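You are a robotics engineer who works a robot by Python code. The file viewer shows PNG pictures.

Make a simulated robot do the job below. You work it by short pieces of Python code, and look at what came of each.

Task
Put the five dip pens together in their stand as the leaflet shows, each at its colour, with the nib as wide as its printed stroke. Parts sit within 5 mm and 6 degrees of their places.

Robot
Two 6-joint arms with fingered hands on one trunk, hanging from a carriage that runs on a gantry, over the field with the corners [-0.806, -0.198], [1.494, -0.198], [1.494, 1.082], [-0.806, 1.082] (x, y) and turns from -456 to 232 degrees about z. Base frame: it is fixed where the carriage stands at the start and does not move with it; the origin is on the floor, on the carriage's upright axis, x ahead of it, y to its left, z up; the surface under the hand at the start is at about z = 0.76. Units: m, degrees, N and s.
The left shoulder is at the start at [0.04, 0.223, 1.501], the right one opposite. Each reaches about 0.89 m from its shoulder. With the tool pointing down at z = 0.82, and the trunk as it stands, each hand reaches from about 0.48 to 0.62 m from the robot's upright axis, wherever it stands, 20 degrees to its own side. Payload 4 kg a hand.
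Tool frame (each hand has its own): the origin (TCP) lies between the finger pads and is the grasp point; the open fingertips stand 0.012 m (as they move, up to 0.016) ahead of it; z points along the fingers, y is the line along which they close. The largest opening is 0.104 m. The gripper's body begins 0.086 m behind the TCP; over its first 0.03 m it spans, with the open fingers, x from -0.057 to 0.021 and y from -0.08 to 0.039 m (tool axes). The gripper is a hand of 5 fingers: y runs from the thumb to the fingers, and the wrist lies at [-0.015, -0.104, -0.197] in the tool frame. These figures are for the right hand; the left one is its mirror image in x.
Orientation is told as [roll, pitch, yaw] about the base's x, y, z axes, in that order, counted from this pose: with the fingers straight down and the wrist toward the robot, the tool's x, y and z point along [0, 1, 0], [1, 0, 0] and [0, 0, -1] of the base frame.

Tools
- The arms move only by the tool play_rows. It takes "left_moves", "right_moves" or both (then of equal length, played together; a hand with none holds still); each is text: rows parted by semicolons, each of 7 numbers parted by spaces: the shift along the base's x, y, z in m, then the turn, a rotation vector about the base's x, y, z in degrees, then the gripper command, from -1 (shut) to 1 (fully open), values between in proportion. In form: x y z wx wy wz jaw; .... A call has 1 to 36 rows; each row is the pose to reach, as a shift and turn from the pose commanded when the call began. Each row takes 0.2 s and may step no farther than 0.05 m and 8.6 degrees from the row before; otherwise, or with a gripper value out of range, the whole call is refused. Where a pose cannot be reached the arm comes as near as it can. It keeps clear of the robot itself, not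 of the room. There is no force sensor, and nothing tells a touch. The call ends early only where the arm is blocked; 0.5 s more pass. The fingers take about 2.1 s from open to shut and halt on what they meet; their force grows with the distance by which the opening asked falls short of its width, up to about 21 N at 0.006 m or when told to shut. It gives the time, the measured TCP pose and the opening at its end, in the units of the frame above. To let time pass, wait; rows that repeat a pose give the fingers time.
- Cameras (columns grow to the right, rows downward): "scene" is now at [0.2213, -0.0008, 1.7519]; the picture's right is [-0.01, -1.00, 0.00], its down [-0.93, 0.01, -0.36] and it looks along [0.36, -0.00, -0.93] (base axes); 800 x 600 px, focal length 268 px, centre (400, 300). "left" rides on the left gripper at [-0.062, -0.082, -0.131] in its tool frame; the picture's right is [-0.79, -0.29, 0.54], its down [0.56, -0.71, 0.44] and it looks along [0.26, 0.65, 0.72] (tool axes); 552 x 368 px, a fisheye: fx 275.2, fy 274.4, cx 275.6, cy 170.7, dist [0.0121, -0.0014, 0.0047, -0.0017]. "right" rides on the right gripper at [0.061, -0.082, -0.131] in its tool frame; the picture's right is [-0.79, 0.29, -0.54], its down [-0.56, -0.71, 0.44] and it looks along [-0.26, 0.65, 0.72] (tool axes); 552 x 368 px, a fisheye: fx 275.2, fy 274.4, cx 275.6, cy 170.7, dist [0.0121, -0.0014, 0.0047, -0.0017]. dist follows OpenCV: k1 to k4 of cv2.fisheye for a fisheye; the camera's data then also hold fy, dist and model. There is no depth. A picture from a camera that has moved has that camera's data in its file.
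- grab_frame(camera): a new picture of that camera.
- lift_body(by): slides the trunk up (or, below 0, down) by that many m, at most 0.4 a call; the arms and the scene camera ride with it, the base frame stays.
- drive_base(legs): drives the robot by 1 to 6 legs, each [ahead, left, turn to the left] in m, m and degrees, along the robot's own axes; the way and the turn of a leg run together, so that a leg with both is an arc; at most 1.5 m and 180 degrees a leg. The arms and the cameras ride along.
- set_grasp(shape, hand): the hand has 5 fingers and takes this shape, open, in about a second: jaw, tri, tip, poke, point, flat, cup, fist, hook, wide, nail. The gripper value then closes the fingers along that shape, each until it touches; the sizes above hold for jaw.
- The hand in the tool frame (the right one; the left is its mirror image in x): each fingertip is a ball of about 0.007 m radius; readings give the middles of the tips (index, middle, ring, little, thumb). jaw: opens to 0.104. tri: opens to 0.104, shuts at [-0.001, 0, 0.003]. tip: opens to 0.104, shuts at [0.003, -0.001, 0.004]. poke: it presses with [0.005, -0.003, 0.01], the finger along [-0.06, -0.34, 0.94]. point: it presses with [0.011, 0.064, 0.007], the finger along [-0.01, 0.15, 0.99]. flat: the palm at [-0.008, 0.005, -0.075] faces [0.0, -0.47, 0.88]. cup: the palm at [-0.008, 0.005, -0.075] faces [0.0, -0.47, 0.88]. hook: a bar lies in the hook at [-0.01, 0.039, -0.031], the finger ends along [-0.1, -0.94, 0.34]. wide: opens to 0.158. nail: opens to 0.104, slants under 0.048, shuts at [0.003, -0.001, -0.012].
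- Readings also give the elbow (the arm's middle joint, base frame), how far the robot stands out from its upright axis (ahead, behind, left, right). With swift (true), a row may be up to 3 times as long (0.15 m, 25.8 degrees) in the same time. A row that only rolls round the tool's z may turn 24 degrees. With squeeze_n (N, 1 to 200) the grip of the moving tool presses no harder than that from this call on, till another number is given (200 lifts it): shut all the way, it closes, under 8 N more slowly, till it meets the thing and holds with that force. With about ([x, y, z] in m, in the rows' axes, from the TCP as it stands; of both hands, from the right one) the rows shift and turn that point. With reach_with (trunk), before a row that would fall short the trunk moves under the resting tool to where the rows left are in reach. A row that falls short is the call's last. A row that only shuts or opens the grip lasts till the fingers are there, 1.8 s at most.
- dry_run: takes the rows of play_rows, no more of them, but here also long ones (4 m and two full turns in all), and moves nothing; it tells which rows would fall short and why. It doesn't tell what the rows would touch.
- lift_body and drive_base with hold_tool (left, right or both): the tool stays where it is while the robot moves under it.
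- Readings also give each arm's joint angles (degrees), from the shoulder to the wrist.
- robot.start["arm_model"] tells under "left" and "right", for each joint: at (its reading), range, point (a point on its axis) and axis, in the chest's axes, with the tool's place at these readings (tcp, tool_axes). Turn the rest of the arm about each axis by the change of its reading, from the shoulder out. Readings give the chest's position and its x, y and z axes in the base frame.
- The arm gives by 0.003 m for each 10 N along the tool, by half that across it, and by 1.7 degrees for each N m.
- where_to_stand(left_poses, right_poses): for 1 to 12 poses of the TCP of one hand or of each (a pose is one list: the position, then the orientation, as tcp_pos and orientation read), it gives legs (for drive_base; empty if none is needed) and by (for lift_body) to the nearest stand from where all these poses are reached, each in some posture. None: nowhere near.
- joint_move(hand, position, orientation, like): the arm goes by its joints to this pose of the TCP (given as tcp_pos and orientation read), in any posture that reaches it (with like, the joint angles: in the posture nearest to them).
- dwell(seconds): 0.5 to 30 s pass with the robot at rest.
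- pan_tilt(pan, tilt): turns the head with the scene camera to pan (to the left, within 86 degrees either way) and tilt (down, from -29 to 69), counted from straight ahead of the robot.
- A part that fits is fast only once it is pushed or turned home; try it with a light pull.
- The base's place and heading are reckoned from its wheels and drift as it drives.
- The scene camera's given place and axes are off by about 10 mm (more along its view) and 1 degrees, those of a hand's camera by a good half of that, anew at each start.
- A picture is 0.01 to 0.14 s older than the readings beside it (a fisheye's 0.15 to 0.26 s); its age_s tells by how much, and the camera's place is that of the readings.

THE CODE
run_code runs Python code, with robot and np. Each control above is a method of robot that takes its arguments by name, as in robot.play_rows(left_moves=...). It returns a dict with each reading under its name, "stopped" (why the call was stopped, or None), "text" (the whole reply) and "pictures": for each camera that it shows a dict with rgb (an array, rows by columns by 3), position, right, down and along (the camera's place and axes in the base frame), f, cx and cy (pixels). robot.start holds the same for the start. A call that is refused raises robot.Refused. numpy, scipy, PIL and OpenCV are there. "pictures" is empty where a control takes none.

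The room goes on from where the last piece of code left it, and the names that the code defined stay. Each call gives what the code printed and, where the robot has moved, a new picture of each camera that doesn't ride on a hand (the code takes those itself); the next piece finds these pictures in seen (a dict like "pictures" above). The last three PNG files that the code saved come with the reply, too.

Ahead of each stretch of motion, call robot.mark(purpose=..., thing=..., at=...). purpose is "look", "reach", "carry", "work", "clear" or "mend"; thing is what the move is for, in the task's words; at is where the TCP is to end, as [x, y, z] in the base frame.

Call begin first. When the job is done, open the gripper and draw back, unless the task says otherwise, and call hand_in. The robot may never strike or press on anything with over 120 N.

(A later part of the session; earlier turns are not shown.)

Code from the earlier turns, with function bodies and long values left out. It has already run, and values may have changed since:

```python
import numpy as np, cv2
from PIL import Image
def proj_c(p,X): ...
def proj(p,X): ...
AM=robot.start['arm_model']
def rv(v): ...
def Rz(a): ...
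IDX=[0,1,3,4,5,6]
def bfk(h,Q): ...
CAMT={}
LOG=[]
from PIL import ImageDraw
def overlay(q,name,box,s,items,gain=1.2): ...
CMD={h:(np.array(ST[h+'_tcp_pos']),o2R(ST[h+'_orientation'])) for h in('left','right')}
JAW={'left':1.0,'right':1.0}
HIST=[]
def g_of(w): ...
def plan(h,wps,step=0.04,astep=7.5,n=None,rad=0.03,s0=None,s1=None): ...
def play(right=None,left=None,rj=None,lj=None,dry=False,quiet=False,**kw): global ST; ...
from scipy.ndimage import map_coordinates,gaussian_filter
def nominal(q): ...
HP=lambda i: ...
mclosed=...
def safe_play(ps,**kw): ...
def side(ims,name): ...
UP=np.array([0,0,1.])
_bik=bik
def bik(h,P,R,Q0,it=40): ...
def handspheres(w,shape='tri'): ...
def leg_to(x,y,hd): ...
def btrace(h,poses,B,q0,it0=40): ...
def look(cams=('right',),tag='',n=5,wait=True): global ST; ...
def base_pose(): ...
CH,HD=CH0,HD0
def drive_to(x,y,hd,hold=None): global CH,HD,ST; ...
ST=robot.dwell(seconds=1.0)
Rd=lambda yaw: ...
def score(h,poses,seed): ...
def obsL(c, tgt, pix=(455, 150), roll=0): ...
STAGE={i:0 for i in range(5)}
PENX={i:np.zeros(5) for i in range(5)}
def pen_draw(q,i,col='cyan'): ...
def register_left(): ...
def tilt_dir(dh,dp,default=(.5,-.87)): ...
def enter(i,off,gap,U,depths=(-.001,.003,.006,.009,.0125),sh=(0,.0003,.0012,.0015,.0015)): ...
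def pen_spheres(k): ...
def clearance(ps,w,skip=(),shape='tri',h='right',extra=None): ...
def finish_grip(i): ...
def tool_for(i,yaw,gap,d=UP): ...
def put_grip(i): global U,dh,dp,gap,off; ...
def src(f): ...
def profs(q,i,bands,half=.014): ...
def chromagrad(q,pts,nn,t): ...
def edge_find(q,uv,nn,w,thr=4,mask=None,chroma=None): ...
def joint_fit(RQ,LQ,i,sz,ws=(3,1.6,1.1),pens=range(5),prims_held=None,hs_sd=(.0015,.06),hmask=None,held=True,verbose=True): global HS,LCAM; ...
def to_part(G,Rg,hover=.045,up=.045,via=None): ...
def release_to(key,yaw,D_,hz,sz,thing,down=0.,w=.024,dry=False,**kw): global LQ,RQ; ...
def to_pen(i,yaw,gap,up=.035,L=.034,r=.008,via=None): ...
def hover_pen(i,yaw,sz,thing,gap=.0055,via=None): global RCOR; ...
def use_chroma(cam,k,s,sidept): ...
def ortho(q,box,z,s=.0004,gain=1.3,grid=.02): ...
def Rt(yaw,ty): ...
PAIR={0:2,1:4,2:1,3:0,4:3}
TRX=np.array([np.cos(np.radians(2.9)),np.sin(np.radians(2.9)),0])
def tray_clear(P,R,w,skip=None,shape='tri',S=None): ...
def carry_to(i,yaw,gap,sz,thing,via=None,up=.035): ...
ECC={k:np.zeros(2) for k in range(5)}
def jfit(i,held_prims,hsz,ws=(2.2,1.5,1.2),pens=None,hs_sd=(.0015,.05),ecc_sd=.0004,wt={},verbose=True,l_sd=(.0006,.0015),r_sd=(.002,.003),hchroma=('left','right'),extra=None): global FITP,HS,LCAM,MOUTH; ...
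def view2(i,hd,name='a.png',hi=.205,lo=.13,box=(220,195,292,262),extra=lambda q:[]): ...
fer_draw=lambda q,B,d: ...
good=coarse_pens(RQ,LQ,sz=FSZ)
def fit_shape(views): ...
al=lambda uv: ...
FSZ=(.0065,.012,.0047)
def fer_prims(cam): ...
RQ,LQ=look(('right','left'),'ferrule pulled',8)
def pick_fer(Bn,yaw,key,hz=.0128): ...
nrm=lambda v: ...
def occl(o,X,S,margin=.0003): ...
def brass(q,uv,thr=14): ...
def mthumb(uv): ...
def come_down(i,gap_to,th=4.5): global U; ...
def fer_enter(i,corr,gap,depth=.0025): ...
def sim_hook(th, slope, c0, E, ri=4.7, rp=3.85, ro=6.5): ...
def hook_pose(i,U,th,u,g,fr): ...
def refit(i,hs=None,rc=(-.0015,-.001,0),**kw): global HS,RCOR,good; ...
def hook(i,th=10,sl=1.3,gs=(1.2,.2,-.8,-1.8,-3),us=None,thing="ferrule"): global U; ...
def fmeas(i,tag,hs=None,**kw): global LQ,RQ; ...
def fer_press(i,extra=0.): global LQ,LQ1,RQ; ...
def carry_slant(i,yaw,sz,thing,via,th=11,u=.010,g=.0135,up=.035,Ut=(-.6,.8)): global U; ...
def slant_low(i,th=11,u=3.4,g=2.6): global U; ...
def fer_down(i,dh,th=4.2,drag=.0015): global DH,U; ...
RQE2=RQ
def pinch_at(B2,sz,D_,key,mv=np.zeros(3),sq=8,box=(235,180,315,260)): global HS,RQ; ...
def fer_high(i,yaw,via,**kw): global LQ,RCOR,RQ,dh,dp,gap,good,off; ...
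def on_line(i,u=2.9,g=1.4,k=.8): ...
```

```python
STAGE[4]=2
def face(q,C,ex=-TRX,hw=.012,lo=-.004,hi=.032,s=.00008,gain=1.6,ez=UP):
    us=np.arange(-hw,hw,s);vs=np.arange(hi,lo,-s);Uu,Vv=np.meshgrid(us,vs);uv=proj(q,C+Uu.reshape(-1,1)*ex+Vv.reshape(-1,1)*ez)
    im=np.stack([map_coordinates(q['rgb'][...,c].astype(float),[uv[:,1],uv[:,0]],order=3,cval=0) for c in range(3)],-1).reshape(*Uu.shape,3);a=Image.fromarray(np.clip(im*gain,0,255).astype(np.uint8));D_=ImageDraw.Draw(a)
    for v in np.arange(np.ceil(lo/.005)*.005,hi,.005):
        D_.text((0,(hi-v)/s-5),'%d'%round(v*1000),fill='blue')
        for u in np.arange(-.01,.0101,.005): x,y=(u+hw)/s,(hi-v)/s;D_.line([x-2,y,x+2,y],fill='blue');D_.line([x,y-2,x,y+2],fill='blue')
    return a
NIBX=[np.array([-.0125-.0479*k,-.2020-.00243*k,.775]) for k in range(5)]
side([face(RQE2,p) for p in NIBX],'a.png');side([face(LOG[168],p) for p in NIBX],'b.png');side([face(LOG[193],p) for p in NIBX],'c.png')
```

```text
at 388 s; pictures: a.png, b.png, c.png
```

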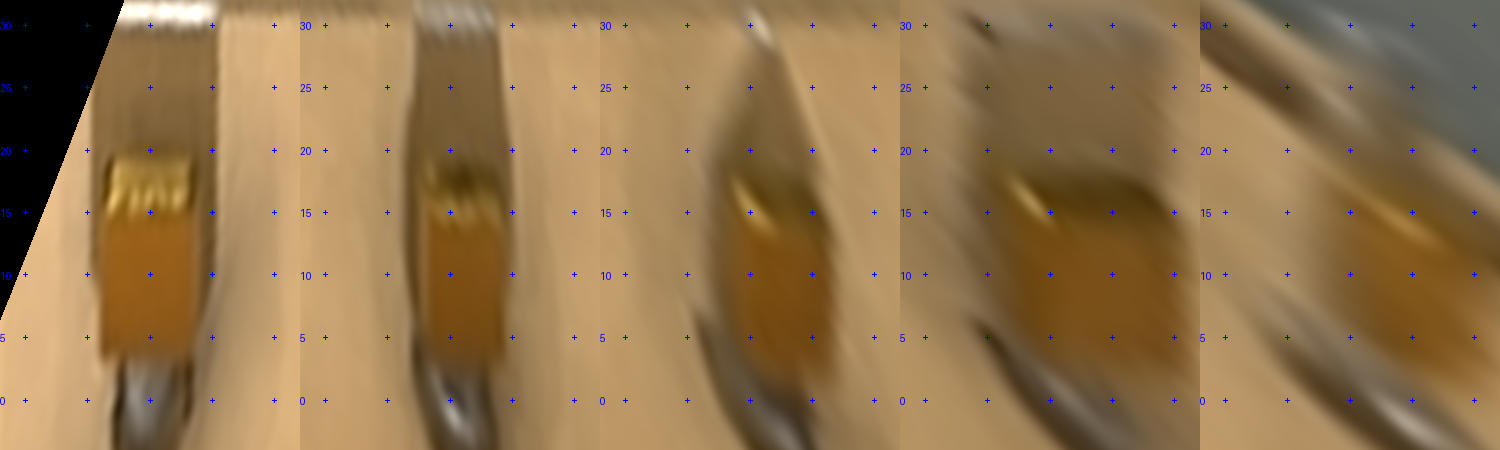

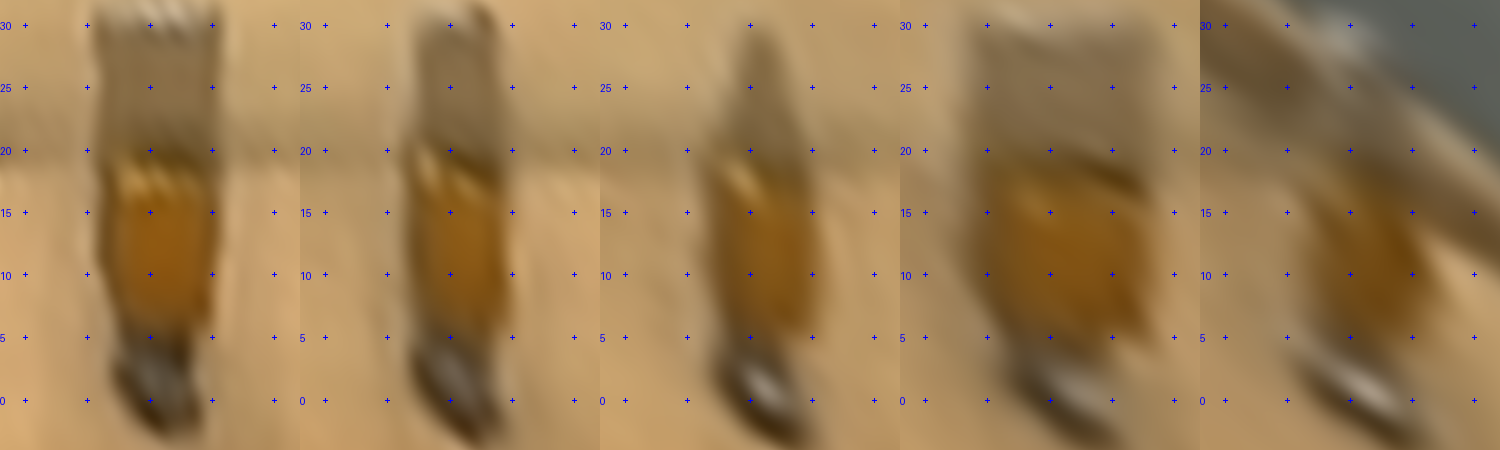

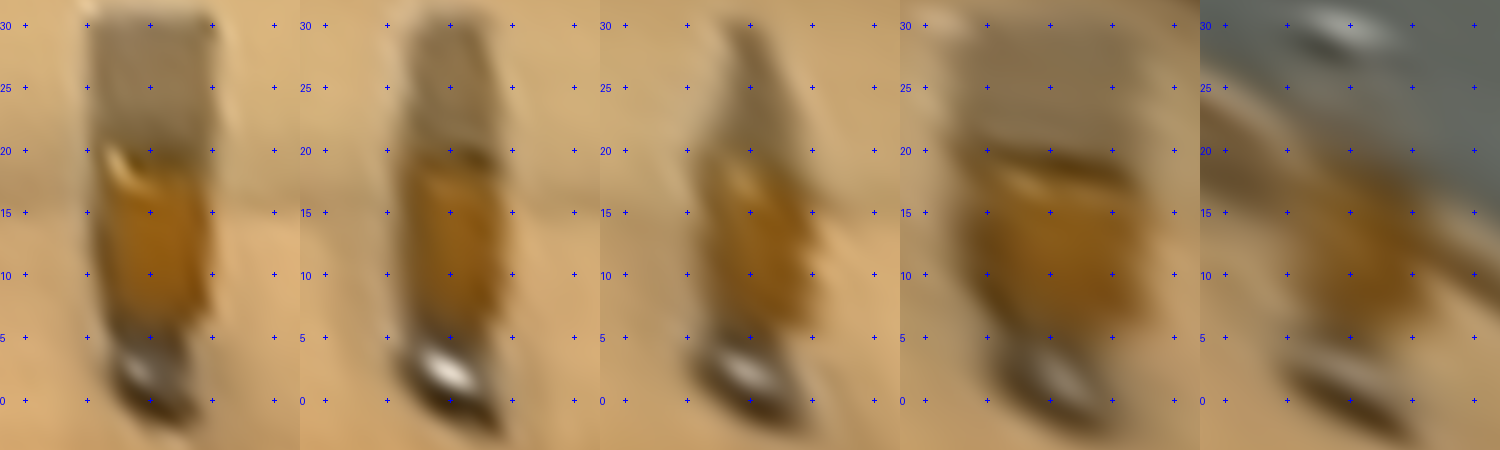

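```python
for k,(c,r) in enumerate(HIST[:92]):
    if k%3==0 or r['right_gripper_width']<.012: print(k,r['right_shape'],r['right_gripper_width'],np.round(np.array(r['right_fingertips'])[[0,1,4]]*1000,1).tolist())
side([overlay(LOG[205],None,(200,0,340,90),8,[],2.2)],'a.png')
for k,l in enumerate(LOG[:22]): print(k,l['cam'],l['tag'],l['position'].round(2))
```

```text
0 tri 0.04 [[7.8, 27.5, 4.0], [-9.3, 26.6, 3.6], [-0.1, -28.4, 3.8]]
3 tri 0.0505 [[6.9, 18.1, 3.6], [-10.4, 18.6, 3.4], [-1.0, -42.5, 4.2]]
6 tri 0.0087 [[6.0, 10.0, 4.2], [-9.9, 10.6, 3.5], [0.4, -12.9, 1.8]]
7 tri 0.008 [[6.0, 10.0, 4.2], [-9.9, 10.6, 3.5], [0.0, -12.8, 2.0]]
8 tri 0.0083 [[6.0, 10.0, 4.2], [-9.8, 8.1, 2.7], [0.0, -12.8, 2.0]]
9 tri 0.0084 [[6.0, 10.0, 4.2], [-9.8, 8.1, 2.7], [0.0, -12.8, 2.0]]
10 tri 0.0087 [[6.0, 10.0, 4.2], [-9.8, 8.1, 2.7], [0.0, -12.8, 2.0]]
11 tri 0.0083 [[6.5, 8.2, 2.8], [-10.5, 3.2, 0.1], [-0.2, -7.6, 1.0]]
12 tri 0.0039 [[5.3, 6.1, 3.4], [-10.2, 0.5, 1.1], [-1.8, -7.7, 2.7]]
13 tri 0.0049 [[6.3, 8.7, 3.7], [-10.1, 5.4, 3.3], [1.3, -12.3, 2.9]]
15 tri 0.0268 [[6.4, 21.0, 4.3], [-9.8, 20.5, 3.9], [1.0, -21.1, 2.9]]
17 tri 0.0086 [[6.1, 9.8, 3.4], [-10.0, 11.2, 4.3], [-0.7, -12.9, 3.8]]
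18 tri 0.0082 [[6.1, 9.8, 3.4], [-10.5, 9.4, 3.2], [-0.7, -12.9, 3.8]]
19 tri 0.0082 [[6.1, 9.8, 3.4], [-10.5, 9.4, 3.2], [-0.7, -12.9, 3.8]]
20 tri 0.0017 [[6.6, 4.5, 3.6], [-9.5, 3.1, 0.5], [-1.7, -2.8, 1.0]]
21 tri 0.0015 [[6.6, 4.5, 3.6], [-9.5, 3.1, 0.5], [-0.1, -2.3, 0.9]]
22 tri 0.001 [[6.6, 4.5, 3.6], [-9.8, 2.4, 1.9], [-0.1, -2.3, 0.9]]
23 tri 0.001 [[6.6, 4.5, 3.6], [-9.7, 1.8, 0.8], [-0.1, -2.3, 0.9]]
24 tri 0.0097 [[7.2, 12.1, 3.8], [-10.0, 11.5, 3.8], [0.2, -13.5, 2.5]]
25 tri 0.0095 [[7.2, 12.1, 3.8], [-10.0, 11.5, 3.8], [0.2, -13.5, 2.5]]
26 tri 0.0002 [[6.1, 8.1, 4.0], [-9.6, 5.0, 4.8], [0.4, -5.7, 3.5]]
27 tri 0.0002 [[6.1, 8.1, 4.0], [-9.5, 2.7, 3.5], [0.3, -3.4, 1.6]]
28 tri 0.0002 [[6.1, 8.1, 4.0], [-9.5, 2.7, 3.5], [0.3, -3.4, 1.6]]
29 tri 0.0002 [[6.1, 8.1, 4.0], [-9.5, 2.7, 3.5], [0.3, -3.4, 1.6]]
30 tri 0.0002 [[6.1, 8.1, 4.0], [-9.5, 2.7, 3.5], [0.3, -3.4, 1.6]]
33 tri 0.0264 [[6.9, 20.1, 4.1], [-10.3, 20.3, 4.2], [0.3, -20.8, 3.7]]
34 tri 0.0065 [[6.1, 9.3, 5.0], [-9.4, 8.3, 3.9], [0.4, -12.3, 3.4]]
35 tri 0.0032 [[6.1, 3.8, 2.4], [-9.6, 2.7, 0.5], [-0.1, -3.9, -0.1]]
36 tri 0.0 [[6.3, 4.4, 3.3], [-10.5, 1.1, 1.9], [0.5, -4.0, 1.5]]
37 tri 0.0 [[6.3, 4.4, 3.3], [-10.5, 1.1, 1.9], [-0.6, -4.3, 1.0]]
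38 tri 0.0 [[6.3, 4.4, 3.3], [-10.5, 1.1, 1.9], [-0.6, -4.3, 1.0]]
39 tri 0.0 [[6.3, 4.4, 3.3], [-10.5, 1.1, 1.9], [-0.6, -4.3, 1.0]]
40 tri 0.0 [[6.3, 4.4, 3.3], [-10.5, 1.1, 1.9], [-0.3, -4.3, 1.0]]
41 tri 0.0 [[6.3, 4.4, 3.3], [-10.5, 1.1, 1.9], [-0.3, -4.3, 1.0]]
42 tri 0.0257 [[7.3, 21.2, 3.8], [-9.8, 21.4, 4.2], [-0.2, -22.1, 2.7]]
45 tri 0.0086 [[7.4, 11.8, 4.5], [-10.6, 11.1, 3.7], [-0.6, -11.8, 3.7]]
46 tri 0.0079 [[7.4, 11.8, 4.5], [-10.6, 11.1, 3.7], [-0.6, -11.8, 3.7]]
47 tri 0.0091 [[6.2, 10.6, 4.6], [-10.6, 11.1, 3.7], [-0.6, -11.8, 3.7]]
48 tri 0.009 [[6.2, 10.6, 4.6], [-10.6, 11.1, 3.7], [-0.6, -11.8, 3.7]]
49 tri 0.009 [[6.2, 10.6, 4.6], [-10.6, 11.1, 3.7], [-0.6, -11.8, 3.7]]
50 tri 0.009 [[6.2, 10.6, 4.6], [-10.6, 11.1, 3.7], [-0.6, -11.8, 3.7]]
51 tri 0.0221 [[6.9, 17.6, 4.2], [-10.4, 17.7, 4.0], [0.5, -18.8, 3.3]]
54 tri 0.0252 [[7.3, 20.5, 4.4], [-9.8, 19.6, 3.8], [0.2, -21.4, 2.7]]
55 tri 0.0082 [[7.4, 12.3, 3.9], [-10.2, 11.1, 4.1], [-0.2, -12.6, 3.1]]
56 tri 0.0081 [[7.4, 12.3, 3.9], [-9.6, 10.1, 4.9], [-0.1, -10.5, 2.7]]
57 tri 0.0001 [[6.3, 5.0, 3.8], [-10.0, 2.4, 2.4], [0.9, -4.2, 2.1]]
60 tri 0.0252 [[6.9, 19.2, 3.6], [-9.9, 20.1, 3.9], [0.0, -20.4, 2.9]]
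61 tri 0.0086 [[5.6, 11.4, 3.9], [-10.2, 12.1, 4.2], [-0.3, -11.0, 2.5]]
62 tri 0.0072 [[5.6, 11.4, 3.9], [-10.2, 12.1, 4.2], [-0.3, -11.0, 2.5]]
63 tri 0.0187 [[6.5, 16.6, 4.1], [-9.6, 16.0, 4.2], [-0.3, -16.5, 2.5]]
64 tri 0.0101 [[6.1, 11.4, 3.7], [-10.0, 10.6, 3.5], [0.3, -13.0, 2.7]]
65 tri 0.0096 [[6.1, 11.4, 3.7], [-10.0, 10.6, 3.5], [0.3, -13.0, 2.7]]
66 tri 0.0077 [[6.1, 11.4, 3.7], [-10.0, 10.6, 3.5], [0.3, -13.0, 2.7]]
67 tri 0.0077 [[6.1, 11.4, 3.7], [-10.0, 10.6, 3.5], [0.3, -13.0, 2.7]]
68 tri 0.0078 [[6.1, 11.4, 3.7], [-10.0, 10.6, 3.5], [0.3, -13.0, 2.7]]
69 tri 0.0078 [[6.1, 11.4, 3.7], [-10.0, 10.6, 3.5], [0.3, -13.0, 2.7]]
72 tri 0.0255 [[7.2, 20.6, 4.1], [-10.0, 20.0, 3.8], [-0.3, -21.3, 3.7]]
73 tri 0.0083 [[6.3, 10.3, 4.5], [-10.2, 12.0, 4.5], [0.5, -12.1, 3.2]]
74 tri 0.0083 [[6.3, 10.3, 4.5], [-10.2, 12.0, 4.5], [0.5, -12.1, 3.2]]
75 tri 0.0083 [[6.3, 10.3, 4.5], [-10.2, 12.0, 4.5], [0.5, -12.1, 3.2]]
76 tri 0.0081 [[6.3, 10.3, 4.5], [-10.2, 12.0, 4.5], [0.5, -12.1, 3.2]]
77 tri 0.0081 [[6.3, 10.3, 4.5], [-10.2, 12.0, 4.5], [0.5, -12.1, 3.2]]
78 tri 0.008 [[6.3, 10.3, 4.5], [-10.2, 12.0, 4.5], [0.5, -12.1, 3.2]]
79 tri 0.008 [[6.3, 10.3, 4.5], [-10.2, 12.0, 4.5], [0.5, -12.1, 3.2]]
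80 tri 0.0073 [[5.8, 9.2, 3.9], [-10.2, 11.1, 2.3], [0.2, -11.4, 2.7]]
81 tri 0.0073 [[5.8, 9.2, 3.9], [-10.2, 11.1, 2.3], [-0.1, -11.1, 2.6]]
82 tri 0.0072 [[5.8, 9.2, 3.9], [-10.2, 11.1, 2.3], [-0.1, -11.1, 2.6]]
83 tri 0.0063 [[5.8, 9.2, 3.9], [-9.9, 11.1, 3.4], [-0.3, -10.6, 4.0]]
84 tri 0.0069 [[5.8, 9.2, 3.9], [-9.9, 10.7, 2.8], [-0.3, -10.6, 4.0]]
85 tri 0.0068 [[5.8, 9.2, 3.9], [-9.9, 10.7, 2.8], [-0.9, -10.9, 2.9]]
86 tri 0.0067 [[5.8, 9.2, 3.9], [-9.9, 10.7, 2.8], [-0.9, -10.9, 2.9]]
87 tri 0.008 [[6.0, 10.0, 3.6], [-10.1, 12.3, 3.3], [-0.6, -13.8, 3.3]]
90 tri 0.0231 [[6.9, 20.0, 4.3], [-10.0, 20.1, 4.8], [-0.1, -19.3, 3.2]]
91 tri 0.0075 [[6.2, 11.1, 3.9], [-9.8, 10.9, 4.2], [-0.2, -11.7, 3.8]]
0 scene stand0 [0.43 0.23 1.75]
1 right stand0 [0.17 0.   1.21]
2 left stand0 [0.89 0.18 1.14]
3 scene stand0 [0.43 0.23 1.75]
4 right stand0 [0.17 0.   1.21]
5 right stand0 [0.17 0.01 1.22]
6 right tri open high [0.17 0.   1.21]
7 right low [0.17 0.01 1.06]
8 scene low [0.43 0.23 1.6 ]
9 left low [0.89 0.18 0.98]
10 right hover black [ 0.15 -0.08  1.  ]
11 left hover black [0.68 0.02 0.93]
12 scene hover black [0.43 0.23 1.6 ]
13 right at black [ 0.15 -0.08  0.93]
14 scene at black [0.43 0.23 1.6 ]
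15 right at black [ 0.15 -0.09  0.93]
16 left at black [0.67 0.01 0.93]
17 right at black [ 0.15 -0.05  0.92]
18 scene at black [0.43 0.23 1.59]
19 right above black [ 0.15 -0.05  0.93]
20 scene after slide [0.43 0.23 1.6 ]
21 right after slide [ 0.15 -0.04  0.93]
at 388 s; pictures: a.png
```

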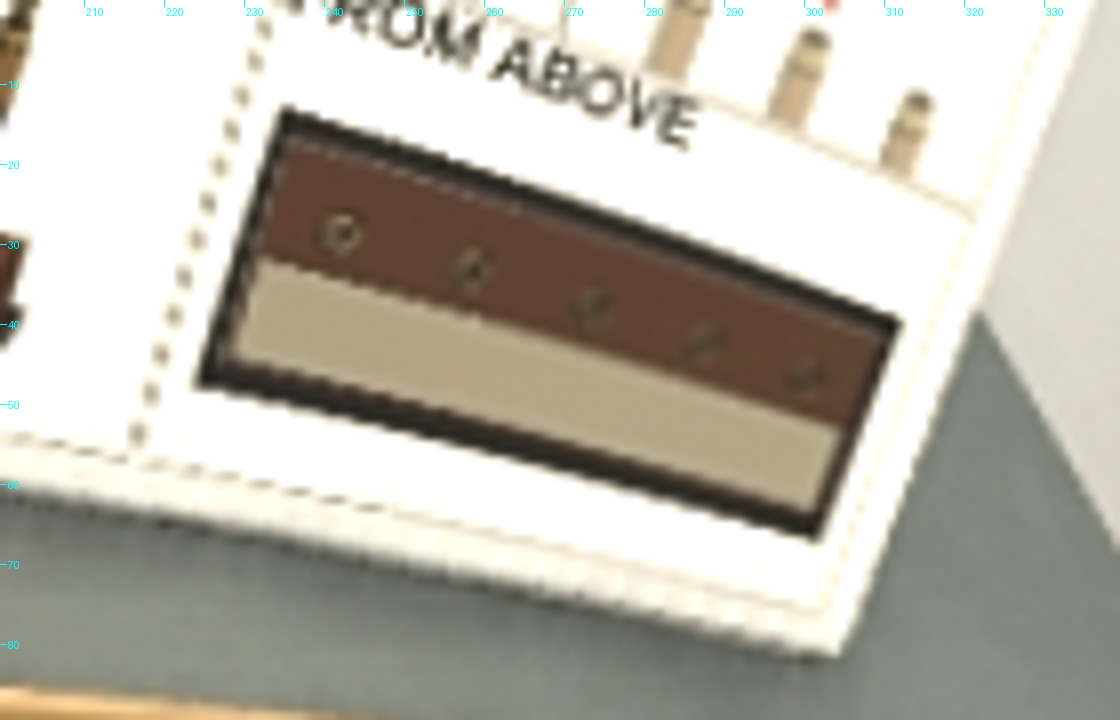

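```python
SK=24.;PINCH=np.array([.003,-.0005,.0035])
def Rn(az,ty=0.,sk=None):
    # az: azimuth of the pinch line (thumb to index); ty>0 swings the nib's foot toward the camera side of the hand
    sk=SK if sk is None else sk;R=Rd(az-sk);ax=np.array([np.cos(np.radians(az)),np.sin(np.radians(az)),0]);ex=np.cross(UP,ax);Q=rv(np.cross(UP,ex)*ty);return Q@R
print(Rn(-112.4,15).T@-UP, Rn(-112.4).T@np.array([np.cos(np.radians(-112.4)),np.sin(np.radians(-112.4)),0]))
bases=np.array([(x,y,z,h) for x in np.arange(.1,1.0,.05) for y in np.arange(.38,.60,.04) for z in (1.31,1.35,1.39,1.43) for h in np.arange(-110,-29,7.5)])
def best_score(poses,seeds=([10,37,55,10,-44,50],[0,50,60,60,-25,0],[25,0,70,-30,-80,70])):
    best=None
    for seed in seeds:
        sc,QS=score('right',poses,seed)
        if best is None: best=(sc,QS)
        else: m=sc>best[0];best[0][m]=sc[m];best[1][:,m]=QS[:,m]
    return best
PK_={};PL_={}
for ty in(0,15):
    for i,k in PAIR.items():
        R1_=Rn(-87.1,ty);R2_=Rn(-112.4,ty)
        PK_[ty,i]=best_score([(NIBX[k]+[0,0,.02],R1_),(NIBX[k]+[0,0,.08],R1_)]);PL_[ty,i]=best_score([(HP(i)+[0,0,.175],R2_),(HP(i)+[0,0,.135],R2_)])
        a,b=PK_[ty,i][0],PL_[ty,i][0];j=np.argmax(np.minimum(a,b));print('tilt',ty,'pen',i,'one stand',bases[j].round(2),a[j].round(2),b[j].round(2),end=' | ')
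        A_,B_=np.where(a>1)[0],np.where(b>1)[0];D_=np.linalg.norm((bases[A_][:,None]-bases[B_][None])*[1,1,3,.005],axis=2);u,v=np.unravel_index(D_.argmin(),D_.shape);print('two',bases[A_[u]].round(2),bases[B_[v]].round(2))
```

```text
[ 0.2364 -0.1053  0.9659] [0.4067 0.9135 0.    ]
tilt 0 pen 0 one stand [  0.35   0.42   1.39 -50.  ] 0.68 0.75 | two [  0.4    0.5    1.31 -65.  ] [  0.45   0.5    1.31 -57.5 ]
tilt 0 pen 1 one stand [  0.35   0.46   1.35 -57.5 ] 0.55 0.55 | two [  0.15   0.42   1.43 -42.5 ] [  0.2    0.38   1.43 -35.  ]
tilt 0 pen 2 one stand [  0.25   0.5    1.39 -42.5 ] 1.38 1.42 | two [  0.2    0.46   1.39 -42.5 ] [  0.2    0.46   1.39 -42.5 ]
tilt 0 pen 3 one stand [  0.3    0.54   1.39 -50.  ] 1.42 1.5 | two [  0.1    0.42   1.43 -35.  ] [  0.1    0.42   1.43 -35.  ]
tilt 0 pen 4 one stand [  0.1    0.5    1.43 -35.  ] 1.33 1.32 | two [  0.1    0.46   1.43 -35.  ] [  0.1    0.46   1.43 -35.  ]
tilt 15 pen 0 one stand [  0.45   0.46   1.35 -50.  ] 0.74 0.95 | two [  0.45   0.46   1.35 -65.  ] [  0.5    0.46   1.35 -57.5 ]
tilt 15 pen 1 one stand [  0.4    0.46   1.31 -57.5 ] 0.78 0.69 | two [  0.4    0.42   1.31 -65.  ] [  0.45   0.5    1.31 -57.5 ]
tilt 15 pen 2 one stand [  0.35   0.46   1.43 -50.  ] 1.19 1.13 | two [  0.3    0.46   1.43 -42.5 ] [  0.3    0.46   1.43 -42.5 ]
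tilt 15 pen 3 one stand [  0.35   0.54   1.39 -50.  ] 1.35 1.25 | two [  0.3    0.5    1.39 -50.  ] [  0.3    0.5    1.39 -50.  ]
tilt 15 pen 4 one stand [  0.2    0.5    1.43 -42.5 ] 1.25 1.02 | two [  0.2    0.5    1.43 -42.5 ] [  0.2    0.5    1.43 -42.5 ]
at 388 s; pictures: none, as the robot has not moved
```

```python
bases=np.array([(x,y,z,h) for x in np.arange(.30,.50,.02) for y in np.arange(.41,.54,.02) for z in (1.27,1.29,1.31,1.33,1.35,1.37,1.39) for h in np.arange(-66,-43,3.)])
def nib_poses(i,ty):
    k=PAIR[i];R1_=Rn(-87.1,ty);R2_=Rn(-112.4,ty)
    return [(NIBX[k]+[0,0,.02],R1_),(NIBX[k]+[0,0,.07],R1_),(np.array([NIBX[k][0]+.08,-.24,.89]),Rn(-100,ty)),(np.array([.15,-.23,.95]),Rn(-108,ty)),(HP(4)+[0,-.02,.18],R2_),(HP(i)+[0,0,.175],R2_),(HP(i)+[0,0,.14],R2_)]
SC={}
for ty in(5,15):
    for i in range(5): SC[ty,i]=best_score(nib_poses(i,ty),seeds=([10,37,55,10,-44,50],[0,50,60,50,-25,10]))
    for name,grp in(('0',[0]),('1',[1]),('01',[0,1]),('all',range(5))):
        sc=np.min([SC[ty,i][0] for i in grp],0)
        for j in np.argsort(-sc)[:2]: print(ty,name,bases[j].round(2),[SC[ty,i][0][j].round(2) for i in range(5)],SC[ty,1][1][0,j].round(0),SC[ty,0][1][-1,j].round(0))
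```

```text
5 0 [  0.4    0.43   1.39 -54.  ] [np.float64(0.72), np.float64(-1.15), np.float64(0.55), np.float64(0.57), np.float64(0.49)] [ -4.  51.  27.  66. -14.   3.] [ 48. -12.  32. -47. -87.  95.]
5 0 [  0.42   0.45   1.37 -57.  ] [np.float64(0.71), np.float64(-84.53), np.float64(0.67), np.float64(0.73), np.float64(0.19)] [ 12.  52.  16.  72. -18. -16.] [ 51. -12.  29. -47. -86.  93.]
5 1 [  0.34   0.47   1.35 -54.  ] [np.float64(-7.18), np.float64(0.66), np.float64(0.66), np.float64(0.66), np.float64(0.63)] [ -8.  53.  41.  39. -22.  35.] [ 70. -12.   2. -44. -75. 107.]
5 1 [  0.36   0.47   1.33 -57.  ] [np.float64(-7.66), np.float64(0.63), np.float64(0.63), np.float64(0.62), np.float64(0.61)] [ -4.  54.  41.  42. -25.  28.] [ 69. -14.   2. -44. -80. 102.]
5 01 [  0.38   0.45   1.35 -54.  ] [np.float64(0.49), np.float64(0.43), np.float64(0.49), np.float64(0.49), np.float64(0.48)] [ -8.  55.  35.  55. -19.  20.] [ 56. -12.  22. -45. -87.  96.]
5 01 [  0.4    0.45   1.33 -57.  ] [np.float64(0.46), np.float64(0.43), np.float64(0.46), np.float64(0.46), np.float64(0.45)] [ -2.  56.  34.  58. -22.  12.] [ 55. -13.  29. -47. -90.  92.]
5 all [  0.38   0.45   1.35 -54.  ] [np.float64(0.49), np.float64(0.43), np.float64(0.49), np.float64(0.49), np.float64(0.48)] [ -8.  55.  35.  55. -19.  20.] [ 56. -12.  22. -45. -87.  96.]
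5 all [  0.4    0.45   1.33 -57.  ] [np.float64(0.46), np.float64(0.43), np.float64(0.46), np.float64(0.46), np.float64(0.45)] [ -2.  56.  34.  58. -22.  12.] [ 55. -13.  29. -47. -90.  92.]
15 0 [  0.48   0.43   1.37 -60.  ] [np.float64(0.65), np.float64(-81.57), np.float64(0.56), np.float64(0.67), np.float64(-61.05)] [ 6. 50. 21. 44. -9.  8.] [ 47. -13.  33. -52. -92.  85.]
15 0 [  0.46   0.41   1.39 -57.  ] [np.float64(0.62), np.float64(-1.91), np.float64(0.42), np.float64(0.55), np.float64(-0.08)] [ 1. 49. 19. 51. -6.  5.] [ 44. -13.  36. -52. -93.  87.]
15 1 [  0.38   0.45   1.35 -57.  ] [np.float64(-2.38), np.float64(0.58), np.float64(0.58), np.float64(0.52), np.float64(0.55)] [ -5.  49.  37.  15. -19.  46.] [ 66. -15.   2. -48. -83. 101.]
15 1 [  0.4    0.47   1.31 -60.  ] [np.float64(-2.15), np.float64(0.53), np.float64(0.53), np.float64(0.53), np.float64(0.49)] [  4.  51.  37.  24. -25.  31.] [ 70. -16.   2. -48. -84.  97.]
15 01 [  0.44   0.43   1.33 -60.  ] [np.float64(0.46), np.float64(0.43), np.float64(0.34), np.float64(0.37), np.float64(0.47)] [  2.  52.  30.  34. -17.  22.] [ 55. -16.  26. -52. -95.  87.]
15 01 [  0.4    0.41   1.37 -54.  ] [np.float64(0.42), np.float64(0.42), np.float64(0.36), np.float64(0.33), np.float64(0.42)] [-17.  49.  36.   8. -11.  63.] [ 53. -14.  22. -50. -94.  95.]
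15 all [  0.44   0.43   1.33 -60.  ] [np.float64(0.46), np.float64(0.43), np.float64(0.34), np.float64(0.37), np.float64(0.47)] [  2.  52.  30.  34. -17.  22.] [ 55. -16.  26. -52. -95.  87.]
15 all [  0.44   0.43   1.31 -60.  ] [np.float64(0.34), np.float64(0.34), np.float64(0.34), np.float64(0.34), np.float64(0.34)] [ -8.  55.  40.  30. -20.  34.] [ 54. -16.  30. -53. -97.  84.]
at 388 s; pictures: none, as the robot has not moved
```

```python
def show_base(b,i,ty):
    M,SV,QS=btrace('right',nib_poses(i,ty),[b],[10,37,55,10,-44,50]);print(b,'pen',i,'tilt',ty,'margin',M[:,0].round(0),'sv',SV[:,0].round(1));print('     ',QS[0,0].round(0),QS[1,0].round(0),QS[4,0].round(0),QS[-1,0].round(0))
for ty in(0,8):
    show_base([.3847,.4535,1.389,-59.3],0,ty);show_base([.40,.43,1.39,-54],0,ty);show_base([.41,.46,1.36,-55],0,ty)
    for i in(1,2,3,4): show_base([.33,.47,1.36,-52],i,ty)
```

```text
[0.3847, 0.4535, 1.389, -59.3] pen 0 tilt 0 margin [30. 46. 57. 29. 11.  2. -5.] sv [ 3.5  4.5  7.6  9.4 11.5  2.3  0. ]
      [ -0.  45.  45.  32. -25.  34.] [-13.  52.  61.  30. -31.  48.] [ 21.  -5.  87. -41. -97.  69.] [ 63. -15.   2. -46. -72. 108.]
[0.4, 0.43, 1.39, -54] pen 0 tilt 0 margin [35. 32. 36. 29. 12. 11. 12.] sv [ 2.8  3.1  5.3  6.8 10.6  7.4  6.5]
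      [-18.  49.  50.  33. -18.  50.] [-34.  59.  64.  26. -19.  72.] [  13.    2.   99.  -36. -103.   71.] [ 43. -11.  41. -45. -87.  94.]
[0.41, 0.46, 1.36, -55] pen 0 tilt 0 margin [34. 37. 43. 27. 10. 13. 13.] sv [ 3.   3.2  4.9  6.7 10.6  6.7  5.8]
      [-13.  53.  49.  41. -23.  39.] [-29.  62.  63.  38. -23.  59.] [  19.    5.   97.  -33. -105.   68.] [ 48. -10.  38. -44. -87.  92.]
[0.33, 0.47, 1.36, -52] pen 1 tilt 0 margin [23. 37. 34. 22. 11. 13. 14.] sv [ 2.   2.5  3.7  8.  11.7  6.8  5.9]
      [ -9.  54.  38.  57. -21.  23.] [-29.  63.  56.  49. -20.  51.] [  25.   -1.   87.  -39. -104.   72.] [ 48.  -9.  38. -43. -88.  93.]
[0.33, 0.47, 1.36, -52] pen 2 tilt 0 margin [46. 34. 50. 22. 11. 14. 14.] sv [ 5.6  5.1  6.7  8.  11.7  9.7  9.1]
      [-20.  49.  69.  15. -35.  71.] [-32.  60.  80.  18. -37.  84.] [  25.   -1.   87.  -39. -104.   72.] [ 36.  -8.  59. -44. -94.  85.]
[0.33, 0.47, 1.36, -52] pen 3 tilt 0 margin [48. 39. 43. 22. 11. 13. 13.] sv [ 6.8  6.3  7.8  8.  11.7 11.5 11. ]
      [-18.  46.  74.  10. -41.  73.] [-27.  56.  85.  15. -45.  82.] [  25.   -1.   87.  -39. -104.   72.] [ 28.  -6.  74. -42. -97.  79.]
[0.33, 0.47, 1.36, -52] pen 4 tilt 0 margin [38. 32. 39. 22. 11. 10. 14.] sv [ 3.3  3.2  4.5  8.  11.7 11.6 11.6]
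      [-18.  53.  53.  34. -23.  52.] [-34.  63.  66.  32. -23.  72.] [  25.   -1.   87.  -39. -104.   72.] [  20.   -3.   87.  -40. -100.   75.]
[0.3847, 0.4535, 1.389, -59.3] pen 0 tilt 8 margin [ 30.  47.  56.  27.  10. -45. -25.] sv [ 4.3  5.4  8.3  9.8 11.5  0.1  0. ]
      [ -1.  42.  45.  10. -26.  49.] [-12.  49.  62.  14. -34.  56.] [ 24.  -6.  80. -47. -99.  67.] [ 63. -15.   2. -49. -74. 106.]
[0.4, 0.43, 1.39, -54] pen 0 tilt 8 margin [35. 34. 42. 23. 10. 11.  9.] sv [ 3.6  4.1  6.3  7.8 11.5  5.2  3.6]
      [-18.  47.  50.   9. -21.  66.] [-32.  56.  65.  11. -26.  80.] [  16.   -0.   93.  -43. -105.   67.] [ 51. -12.  24. -47. -87.  97.]
[0.41, 0.46, 1.36, -55] pen 0 tilt 8 margin [35. 38. 50. 22.  9. 13.  2.] sv [ 3.8  4.1  5.9  7.7 11.5  4.2  2.4]
      [-13.  50.  50.  19. -25.  55.] [-28.  60.  64.  20. -28.  69.] [  22.    3.   90.  -40. -106.   64.] [ 58. -10.  17. -46. -85.  96.]
[0.33, 0.47, 1.36, -52] pen 1 tilt 8 margin [27. 37. 41. 19.  9. 13.  3.] sv [ 2.8  3.3  4.8  8.8 11.6  4.3  2.5]
      [-12.  51.  42.  27. -20.  48.] [-29.  61.  58.  26. -23.  67.] [  28.   -2.   80.  -45. -106.   69.] [ 58. -10.  18. -45. -87.  97.]
[0.33, 0.47, 1.36, -52] pen 2 tilt 8 margin [48. 38. 43. 19.  9. 14. 15.] sv [ 6.8  6.3  7.5  8.8 11.6  8.2  7.5]
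      [-18.  46.  69.   4. -41.  73.] [-28.  56.  80.  10. -46.  80.] [  28.   -2.   80.  -45. -106.   69.] [ 41.  -8.  49. -47. -96.  85.]
[0.33, 0.47, 1.36, -52] pen 3 tilt 8 margin [51. 44. 38. 19.  9. 11. 14.] sv [ 7.9  7.4  8.4  8.8 11.6 10.5 10. ]
      [-15.  42.  73.  -0. -47.  72.] [-22.  51.  85.   6. -53.  77.] [  28.   -2.   80.  -45. -106.   69.] [  32.   -6.   66.  -47. -100.   78.]
[0.33, 0.47, 1.36, -52] pen 4 tilt 8 margin [39. 34. 46. 19.  9.  9. 13.] sv [ 4.2  4.3  5.5  8.8 11.6 12.  11.5]
      [-18.  51.  54.  15. -27.  64.] [-32.  61.  67.  17. -30.  78.] [  28.   -2.   80.  -45. -106.   69.] [  23.   -4.   80.  -45. -102.   73.]
at 388 s; pictures: none, as the robot has not moved
```

```python
def arm_spheres(h,Q,b):
    p_,r_,ax,pt=bfk(h,np.array(Q,float)[None]);C_=Rz(b[3]);pts=np.array(b[:3])+pt[0]@C_.T;out=[]
    for a,c,r in((1,2,.055),(2,3,.06),(3,4,.042),(4,5,.05)):
        for t in np.linspace(0,1,6): out.append(np.r_[pts[a]*(1-t)+pts[c]*t,r])
    return np.array(out)
def world_s(S,p): return np.c_[p[0]+S[:,:3]@p[1].T,S[:,3]]
def sgap(A,B): return (np.linalg.norm(A[:,None,:3]-B[None,:,:3],axis=2)-A[:,3:]-B[:,3]).min()*1000
SLH=np.vstack([handspheres(.104),[[-.03,.06,0,.01],[-.055,.055,-.018,.01],[-.05,.05,-.05,.012],[-.03,.055,-.035,.012]]]);SLH[:,0]*=-1
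def left_search(b,i,ty=3,n=14,azs=(50,60,70,80,90),ds=(.15,.18,.21,.25),els=(5,15,25)):
    rp=nib_poses(i,ty)[-3:];M,SV,QS=btrace('right',nib_poses(i,ty),[b],[10,37,55,10,-44,50]);RS=np.vstack([np.vstack([world_s(handspheres(.02,'tip'),p),arm_spheres('right',q[0],b)]) for p,q in zip(rp,QS[-3:])])
    PS_=np.vstack([np.r_[HP(k)+[0,0,z],.01] for k in range(5) for z in np.arange(0,.16,.015)]);tg=HP(i)+[0,0,.125]
    lc=[(az,d,el,pix,ro) for az in azs for d in ds for el in els for pix in((400,150),(440,120),(470,170),(420,260),(400,70),(200,110),(150,200),(280,60),(200,290)) for ro in(-40,-20,0,20,40,60)]
    cs=[tg+d*np.array([np.cos(np.radians(az))*np.cos(np.radians(el)),np.sin(np.radians(az))*np.cos(np.radians(el)),np.sin(np.radians(el))]) for az,d,el,_,_ in lc]
    PS=[obsL(c,tg,l[3],l[4]) for c,l in zip(cs,lc)];C_=Rz(b[3]);Pl=np.array([C_.T@(p[0]-b[:3]) for p in PS]);Rl=np.array([C_.T@p[1] for p in PS])
    Q,e,m=bik('left',Pl,Rl,[44,-4,40,90,-65,-118],50);out=[]
    for k in np.where(m>7)[0]:
        LS_=np.vstack([world_s(SLH,PS[k]),arm_spheres('left',Q[k],b)]);g=sgap(LS_,RS);gp=sgap(LS_,PS_);zmin=(LS_[:,2]-LS_[:,3]).min();az,d,el=lc[k][:3]
        if g>22 and gp>25 and zmin>.82: out.append((d/np.sin(np.radians(min(90,az-7))),lc[k],m[k].round(0),round(g),round(gp),zmin.round(2),Q[k].round(0),PS[k]))
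    out.sort(key=lambda x:x[0]);print(len(out),'of',(m>7).sum())
    for o in out[:n]: print(round(o[0],3),*o[1:7],o[7][0].round(3))
    return out
B1=np.array([.41,.46,1.375,-54.5]);LO=left_search(B1,0)
b0=np.r_[CH,HD];print('now',sgap(np.vstack([world_s(SLH,CMD['left']),arm_spheres('left',np.array(ST['left_joint angles'])[IDX],b0)]),np.vstack([world_s(handspheres(.02),HIST[127][0]['right']),arm_spheres('right',np.array(HIST[127][1]['right_joint angles'])[IDX],b0)])))
```

```text
2 of 2
0.313 (60, 0.25, 15, (470, 170), -40) 7.0 91 142 0.87 [ 47. -16.  22.  93. -24. -77.] [ 0.716 -0.174  0.918]
0.313 (60, 0.25, 15, (470, 170), -20) 8.0 43 144 0.9 [  48.  -15.   23.  104.  -31. -103.] [ 0.719 -0.187  0.954]
now 98.13700883268899
at 388 s; pictures: none, as the robot has not moved
```

```python
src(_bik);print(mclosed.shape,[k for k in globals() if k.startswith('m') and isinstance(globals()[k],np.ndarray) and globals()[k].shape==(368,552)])
print([AM['left'][k] for k in ('range',)] if isinstance(AM,dict) and 'left' in AM else AM)
overlay(LQ,'a.png',(0,0,552,368),2,[],1.3)
```

```text
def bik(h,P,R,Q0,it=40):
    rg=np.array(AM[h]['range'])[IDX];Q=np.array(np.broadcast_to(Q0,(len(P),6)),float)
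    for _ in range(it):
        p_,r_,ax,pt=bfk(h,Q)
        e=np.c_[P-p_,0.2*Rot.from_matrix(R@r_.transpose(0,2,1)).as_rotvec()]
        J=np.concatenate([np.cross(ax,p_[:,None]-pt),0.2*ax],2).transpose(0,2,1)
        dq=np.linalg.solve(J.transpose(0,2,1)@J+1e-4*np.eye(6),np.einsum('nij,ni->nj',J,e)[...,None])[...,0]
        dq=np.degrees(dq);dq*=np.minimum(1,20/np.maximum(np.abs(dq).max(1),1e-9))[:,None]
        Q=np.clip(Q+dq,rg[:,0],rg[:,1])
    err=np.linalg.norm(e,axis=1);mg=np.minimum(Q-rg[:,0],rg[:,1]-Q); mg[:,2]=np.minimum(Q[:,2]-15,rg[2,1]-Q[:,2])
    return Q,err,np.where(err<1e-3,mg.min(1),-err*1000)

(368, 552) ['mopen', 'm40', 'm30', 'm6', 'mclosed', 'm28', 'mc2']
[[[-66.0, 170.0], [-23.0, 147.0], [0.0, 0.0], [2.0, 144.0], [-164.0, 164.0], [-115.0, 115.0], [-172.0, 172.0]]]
at 388 s; pictures: a.png
```

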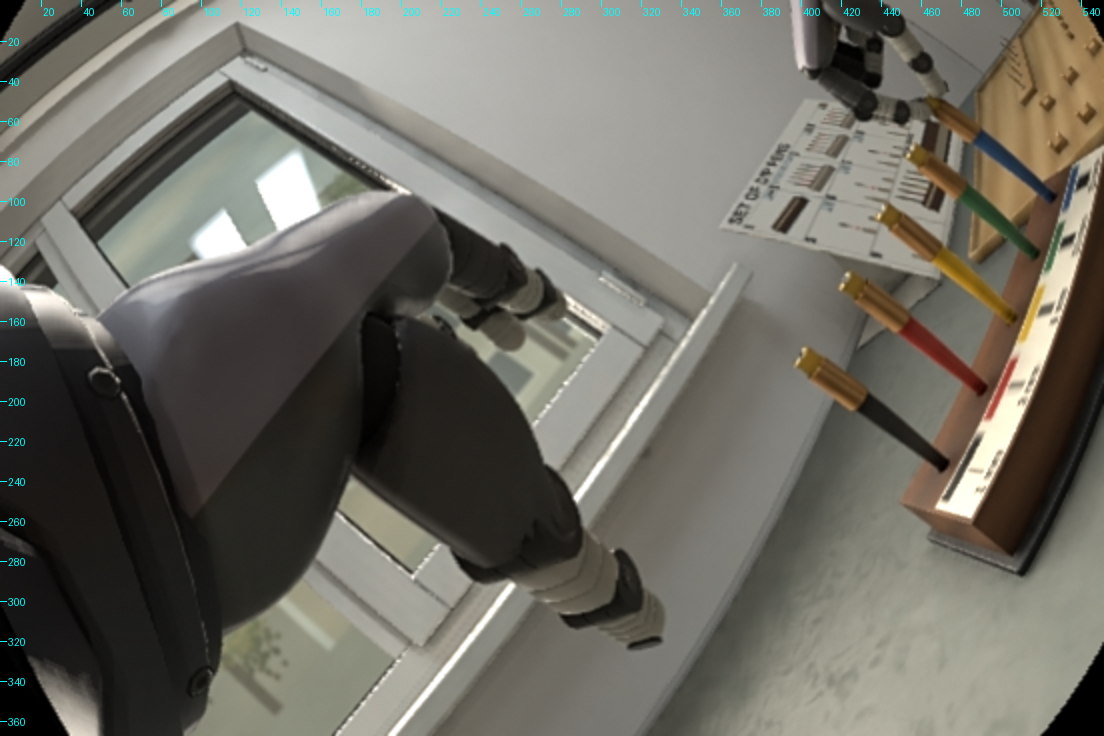

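```python
def left_sample(b,i,ty=3,N=1500000,n=14,seed=0,mm=6,top=2500):
    rng=np.random.default_rng(seed);Q=rng.uniform([15,-20,20,-150,-105,-160],[75,8,85,150,105,160],size=(N,6));m2=(Q[:,1]+11+np.maximum(0,Q[:,0]-18)*.33)*1.5;Q=Q[(m2>mm)&(Q[:,1]>-17)]
    p_,r_,_,_=bfk('left',Q);C_=Rz(b[3]);Pw=b[:3]+p_@C_.T;Rw=C_@r_;c=Pw+Rw@CAMT['left'][0];Cm=Rw@CAMT['left'][1];tg=HP(i)+[0,0,.125];v=c-tg;d=np.linalg.norm(v,axis=1);az=np.degrees(np.arctan2(v[:,1],v[:,0]));el=np.degrees(np.arcsin(v[:,2]/d))
    vis=lambda X:(lambda xc:(xc[:,2]>0,proj_c(LQ,xc)))(np.einsum('ni,nij->nj',X-c,Cm))
    ok=(d<.3)&(az>35)&(az<125)&(el>0)&(el<35)
    for X in(tg+[0,0,.03],tg-[0,0,.06]):
        fr,uv=vis(X);ok&=fr&(uv[:,0]<520)&(uv[:,1]>25)&(uv[:,1]<345)&((uv[:,0]>345)|((uv[:,0]>150)&(uv[:,1]<75))|((uv[:,0]>290)&(uv[:,1]<120)))
    rp=nib_poses(i,ty)[-3:];M,SV,QS=btrace('right',nib_poses(i,ty),[b],[10,37,55,10,-44,50]);RS=np.vstack([np.vstack([world_s(handspheres(.02,'tip'),p),arm_spheres('right',q[0],b)]) for p,q in zip(rp,QS[-3:])])
    PS_=np.vstack([np.r_[HP(k)+[0,0,z],.01] for k in range(5) for z in np.arange(0,.16,.015)]);cost=d/np.sin(np.radians(np.minimum(90,az-7)));out=[];ks=np.where(ok)[0];ks=ks[np.argsort(cost[ks])][:top];Q0=np.array(ST['left_joint angles'])[IDX]
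    for k in ks:
        LS_=np.vstack([world_s(SLH,(Pw[k],Rw[k])),arm_spheres('left',Q[k],b)]);zmin=(LS_[:,2]-LS_[:,3]).min()
        if zmin<.82: continue
        g=sgap(LS_,RS);gp=sgap(LS_,PS_)
        if g>30 and gp>30: out.append((cost[k]+np.abs(Q[k]-Q0).max()*.0004,(d[k].round(3),az[k].round(),el[k].round()),proj_c(LQ,((tg-c[k])@Cm[k])[None])[0].round(),round(g),round(gp),zmin.round(2),Q[k].round(0),(Pw[k],Rw[k])))
    out.sort(key=lambda x:x[0]);print(len(out),'of',ok.sum())
    for o in out[:n]: print(round(o[0],3),*[np.array(x).tolist() for x in o[1:7]],o[7][0].round(3))
    return out
LO=left_sample(B1,0)
```

```text
130 of 229
0.296 [0.246, 68.0, 9.0] [454.0, 165.0] 88 130 0.86 [43.0, -15.0, 21.0, 119.0, -28.0, -105.0] [ 0.698 -0.165  0.913]
0.306 [0.249, 65.0, 13.0] [433.0, 181.0] 55 119 0.88 [45.0, -16.0, 25.0, 103.0, -32.0, -95.0] [ 0.691 -0.174  0.937]
0.315 [0.253, 64.0, 5.0] [451.0, 103.0] 72 141 0.86 [44.0, -14.0, 23.0, 114.0, -30.0, -123.0] [ 0.724 -0.168  0.921]
0.325 [0.262, 64.0, 6.0] [462.0, 142.0] 66 148 0.87 [44.0, -12.0, 22.0, 120.0, -35.0, -121.0] [ 0.723 -0.163  0.934]
0.326 [0.273, 70.0, 4.0] [477.0, 204.0] 76 155 0.87 [34.0, -12.0, 31.0, 139.0, -40.0, -127.0] [ 0.718 -0.137  0.945]
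0.33 [0.26, 65.0, 10.0] [516.0, 237.0] 90 156 0.89 [38.0, -12.0, 25.0, 146.0, -34.0, -124.0] [ 0.743 -0.156  0.95 ]
0.33 [0.283, 69.0, 5.0] [411.0, 192.0] 72 126 0.87 [37.0, -13.0, 29.0, 117.0, -42.0, -105.0] [ 0.684 -0.138  0.931]
0.333 [0.264, 64.0, 16.0] [411.0, 226.0] 69 118 0.9 [44.0, -15.0, 24.0, 105.0, -34.0, -76.0] [ 0.681 -0.165  0.94 ]
0.335 [0.255, 61.0, 19.0] [425.0, 263.0] 88 108 0.91 [44.0, -16.0, 23.0, 109.0, -26.0, -67.0] [ 0.692 -0.175  0.939]
0.336 [0.292, 75.0, 3.0] [414.0, 234.0] 88 139 0.85 [35.0, -12.0, 22.0, 140.0, -49.0, -116.0] [ 0.679 -0.118  0.935]
0.336 [0.29, 71.0, 9.0] [374.0, 267.0] 35 124 0.88 [39.0, -13.0, 24.0, 126.0, -53.0, -105.0] [ 0.66  -0.134  0.976]
0.336 [0.285, 70.0, 1.0] [432.0, 198.0] 61 141 0.87 [40.0, -11.0, 20.0, 132.0, -52.0, -131.0] [ 0.695 -0.132  0.949]
0.342 [0.296, 74.0, 3.0] [425.0, 250.0] 73 146 0.85 [33.0, -12.0, 28.0, 139.0, -53.0, -121.0] [ 0.687 -0.115  0.957]
0.35 [0.292, 69.0, 1.0] [486.0, 180.0] 97 180 0.86 [30.0, -11.0, 36.0, 138.0, -40.0, -128.0] [ 0.734 -0.12   0.935]
at 388 s; pictures: none, as the robot has not moved
```

```python
B1=np.array([.405,.435,1.389,-54.3]);show_base(B1,0,4)
P0,Rc=CMD['right'];P0=P0+[-.0005,.002,-.005];robot.mark(purpose="clear",thing="ferrule",at=list(P0+[-.09,-.03,.04]))
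play([(P0,Rc)]*2,rj=[-1,g_of(.02)],quiet=True)
ps=plan('right',[(P0+[0,0,.03],Rc),(P0+[-.11,-.035,.04],Rd(-103))],rad=.02,step=.04,s0=.25,s1=.4);print(clearance(ps,.02));safe_play(ps,rj=[g_of(.02)]*3+[g_of(.05)]*(len(ps)-3))
RQ,LQ=look(('right','left'),'ferrules done',6);nominal(RQ);register_left();LQ_old=LQ
for k in range(5): PENX[k]=np.zeros(5)
overlay(LQ,'a.png',(380,25,540,245),3.5,sum([pen_draw(LQ,i) for i in range(5)],[]),1.4);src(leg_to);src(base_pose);print(base_pose())
```

```text
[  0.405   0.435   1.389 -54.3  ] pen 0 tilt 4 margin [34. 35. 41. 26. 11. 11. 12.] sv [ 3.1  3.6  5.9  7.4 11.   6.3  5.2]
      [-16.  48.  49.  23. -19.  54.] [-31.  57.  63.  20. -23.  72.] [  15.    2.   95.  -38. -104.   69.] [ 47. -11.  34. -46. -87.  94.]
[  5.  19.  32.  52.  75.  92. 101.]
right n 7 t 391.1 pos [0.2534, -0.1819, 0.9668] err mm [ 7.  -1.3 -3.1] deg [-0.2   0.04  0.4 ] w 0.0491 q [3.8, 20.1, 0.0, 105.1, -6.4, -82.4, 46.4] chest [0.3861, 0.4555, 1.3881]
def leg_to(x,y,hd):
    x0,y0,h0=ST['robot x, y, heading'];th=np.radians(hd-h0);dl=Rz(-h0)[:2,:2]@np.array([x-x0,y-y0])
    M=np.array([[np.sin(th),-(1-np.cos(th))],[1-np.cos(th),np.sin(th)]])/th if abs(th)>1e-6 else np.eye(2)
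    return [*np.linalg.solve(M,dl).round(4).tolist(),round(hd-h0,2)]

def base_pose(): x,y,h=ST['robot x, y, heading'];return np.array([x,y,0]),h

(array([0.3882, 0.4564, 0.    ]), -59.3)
at 392 s; pictures: scene, a.png
```

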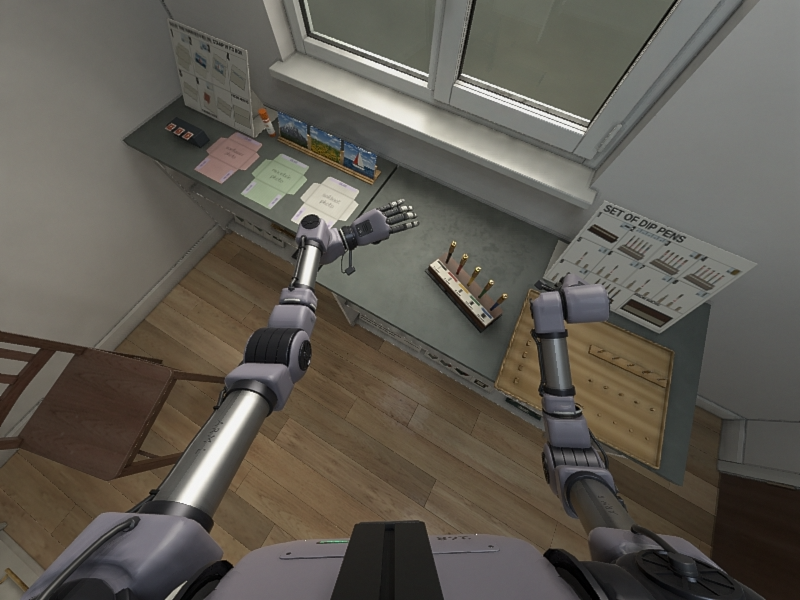

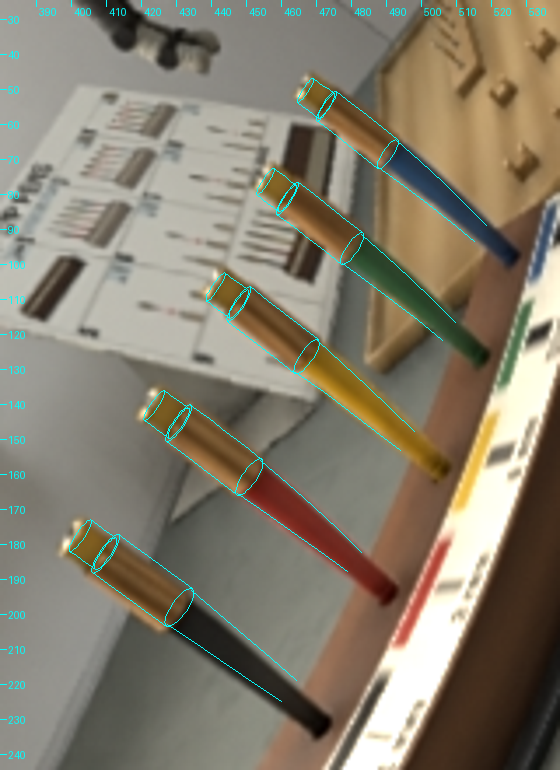

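```python
robot.mark(purpose="reach",thing="1 mm nib",at=list(NIBX[2]+[0,0,.0195]))
drive_to(.407,.437,-54.3)
ST=robot.set_grasp(shape='tip',hand='right');JAW['right']=1.;print(ST['right_shape'],ST['right_gripper_width'],(np.array(ST['right_fingertips'])*1000).round(1).tolist(),ST['right_tcp_pos'],ST['right_orientation'],ST['stopped'])
for h in CMD: print(h,((np.array(ST[h+'_tcp_pos'])-CMD[h][0])*1000).round(1))
RQ,LQ=look(('right','left'),'nib base',6);nominal(RQ);nominal(LQ)
side([overlay(RQ,None,(0,0,552,368),1.6,sum([pen_draw(RQ,i) for i in range(5)],[]),1.3),overlay(LQ,None,(380,0,552,235),2.5,sum([pen_draw(LQ,i) for i in range(5)],[]),1.4)],'a.png')
```

```text
None [0.4044, 0.4354, -54.1] [0.4065, 0.4362, 1.3894] []
left [ 6.6  4.  -2.1] [-0.38 -0.14 -0.17]
right [ 7.5  2.5 -1.8] [-0.5   0.07  0.2 ]
tip 0.1017 [[11.8, 56.3, 3.8], [-9.7, -4.4, -43.1], [-25.1, -6.8, -55.2], [-42.5, -10.7, -61.7], [-0.6, -57.5, 2.3]] [0.3281, -0.2092, 0.968] [-0.1, -0.5, -97.6] None
left [ 6.6  4.3 -2.4]
right [ 7.2  2.7 -1.9]
at 394 s; pictures: scene, a.png
```

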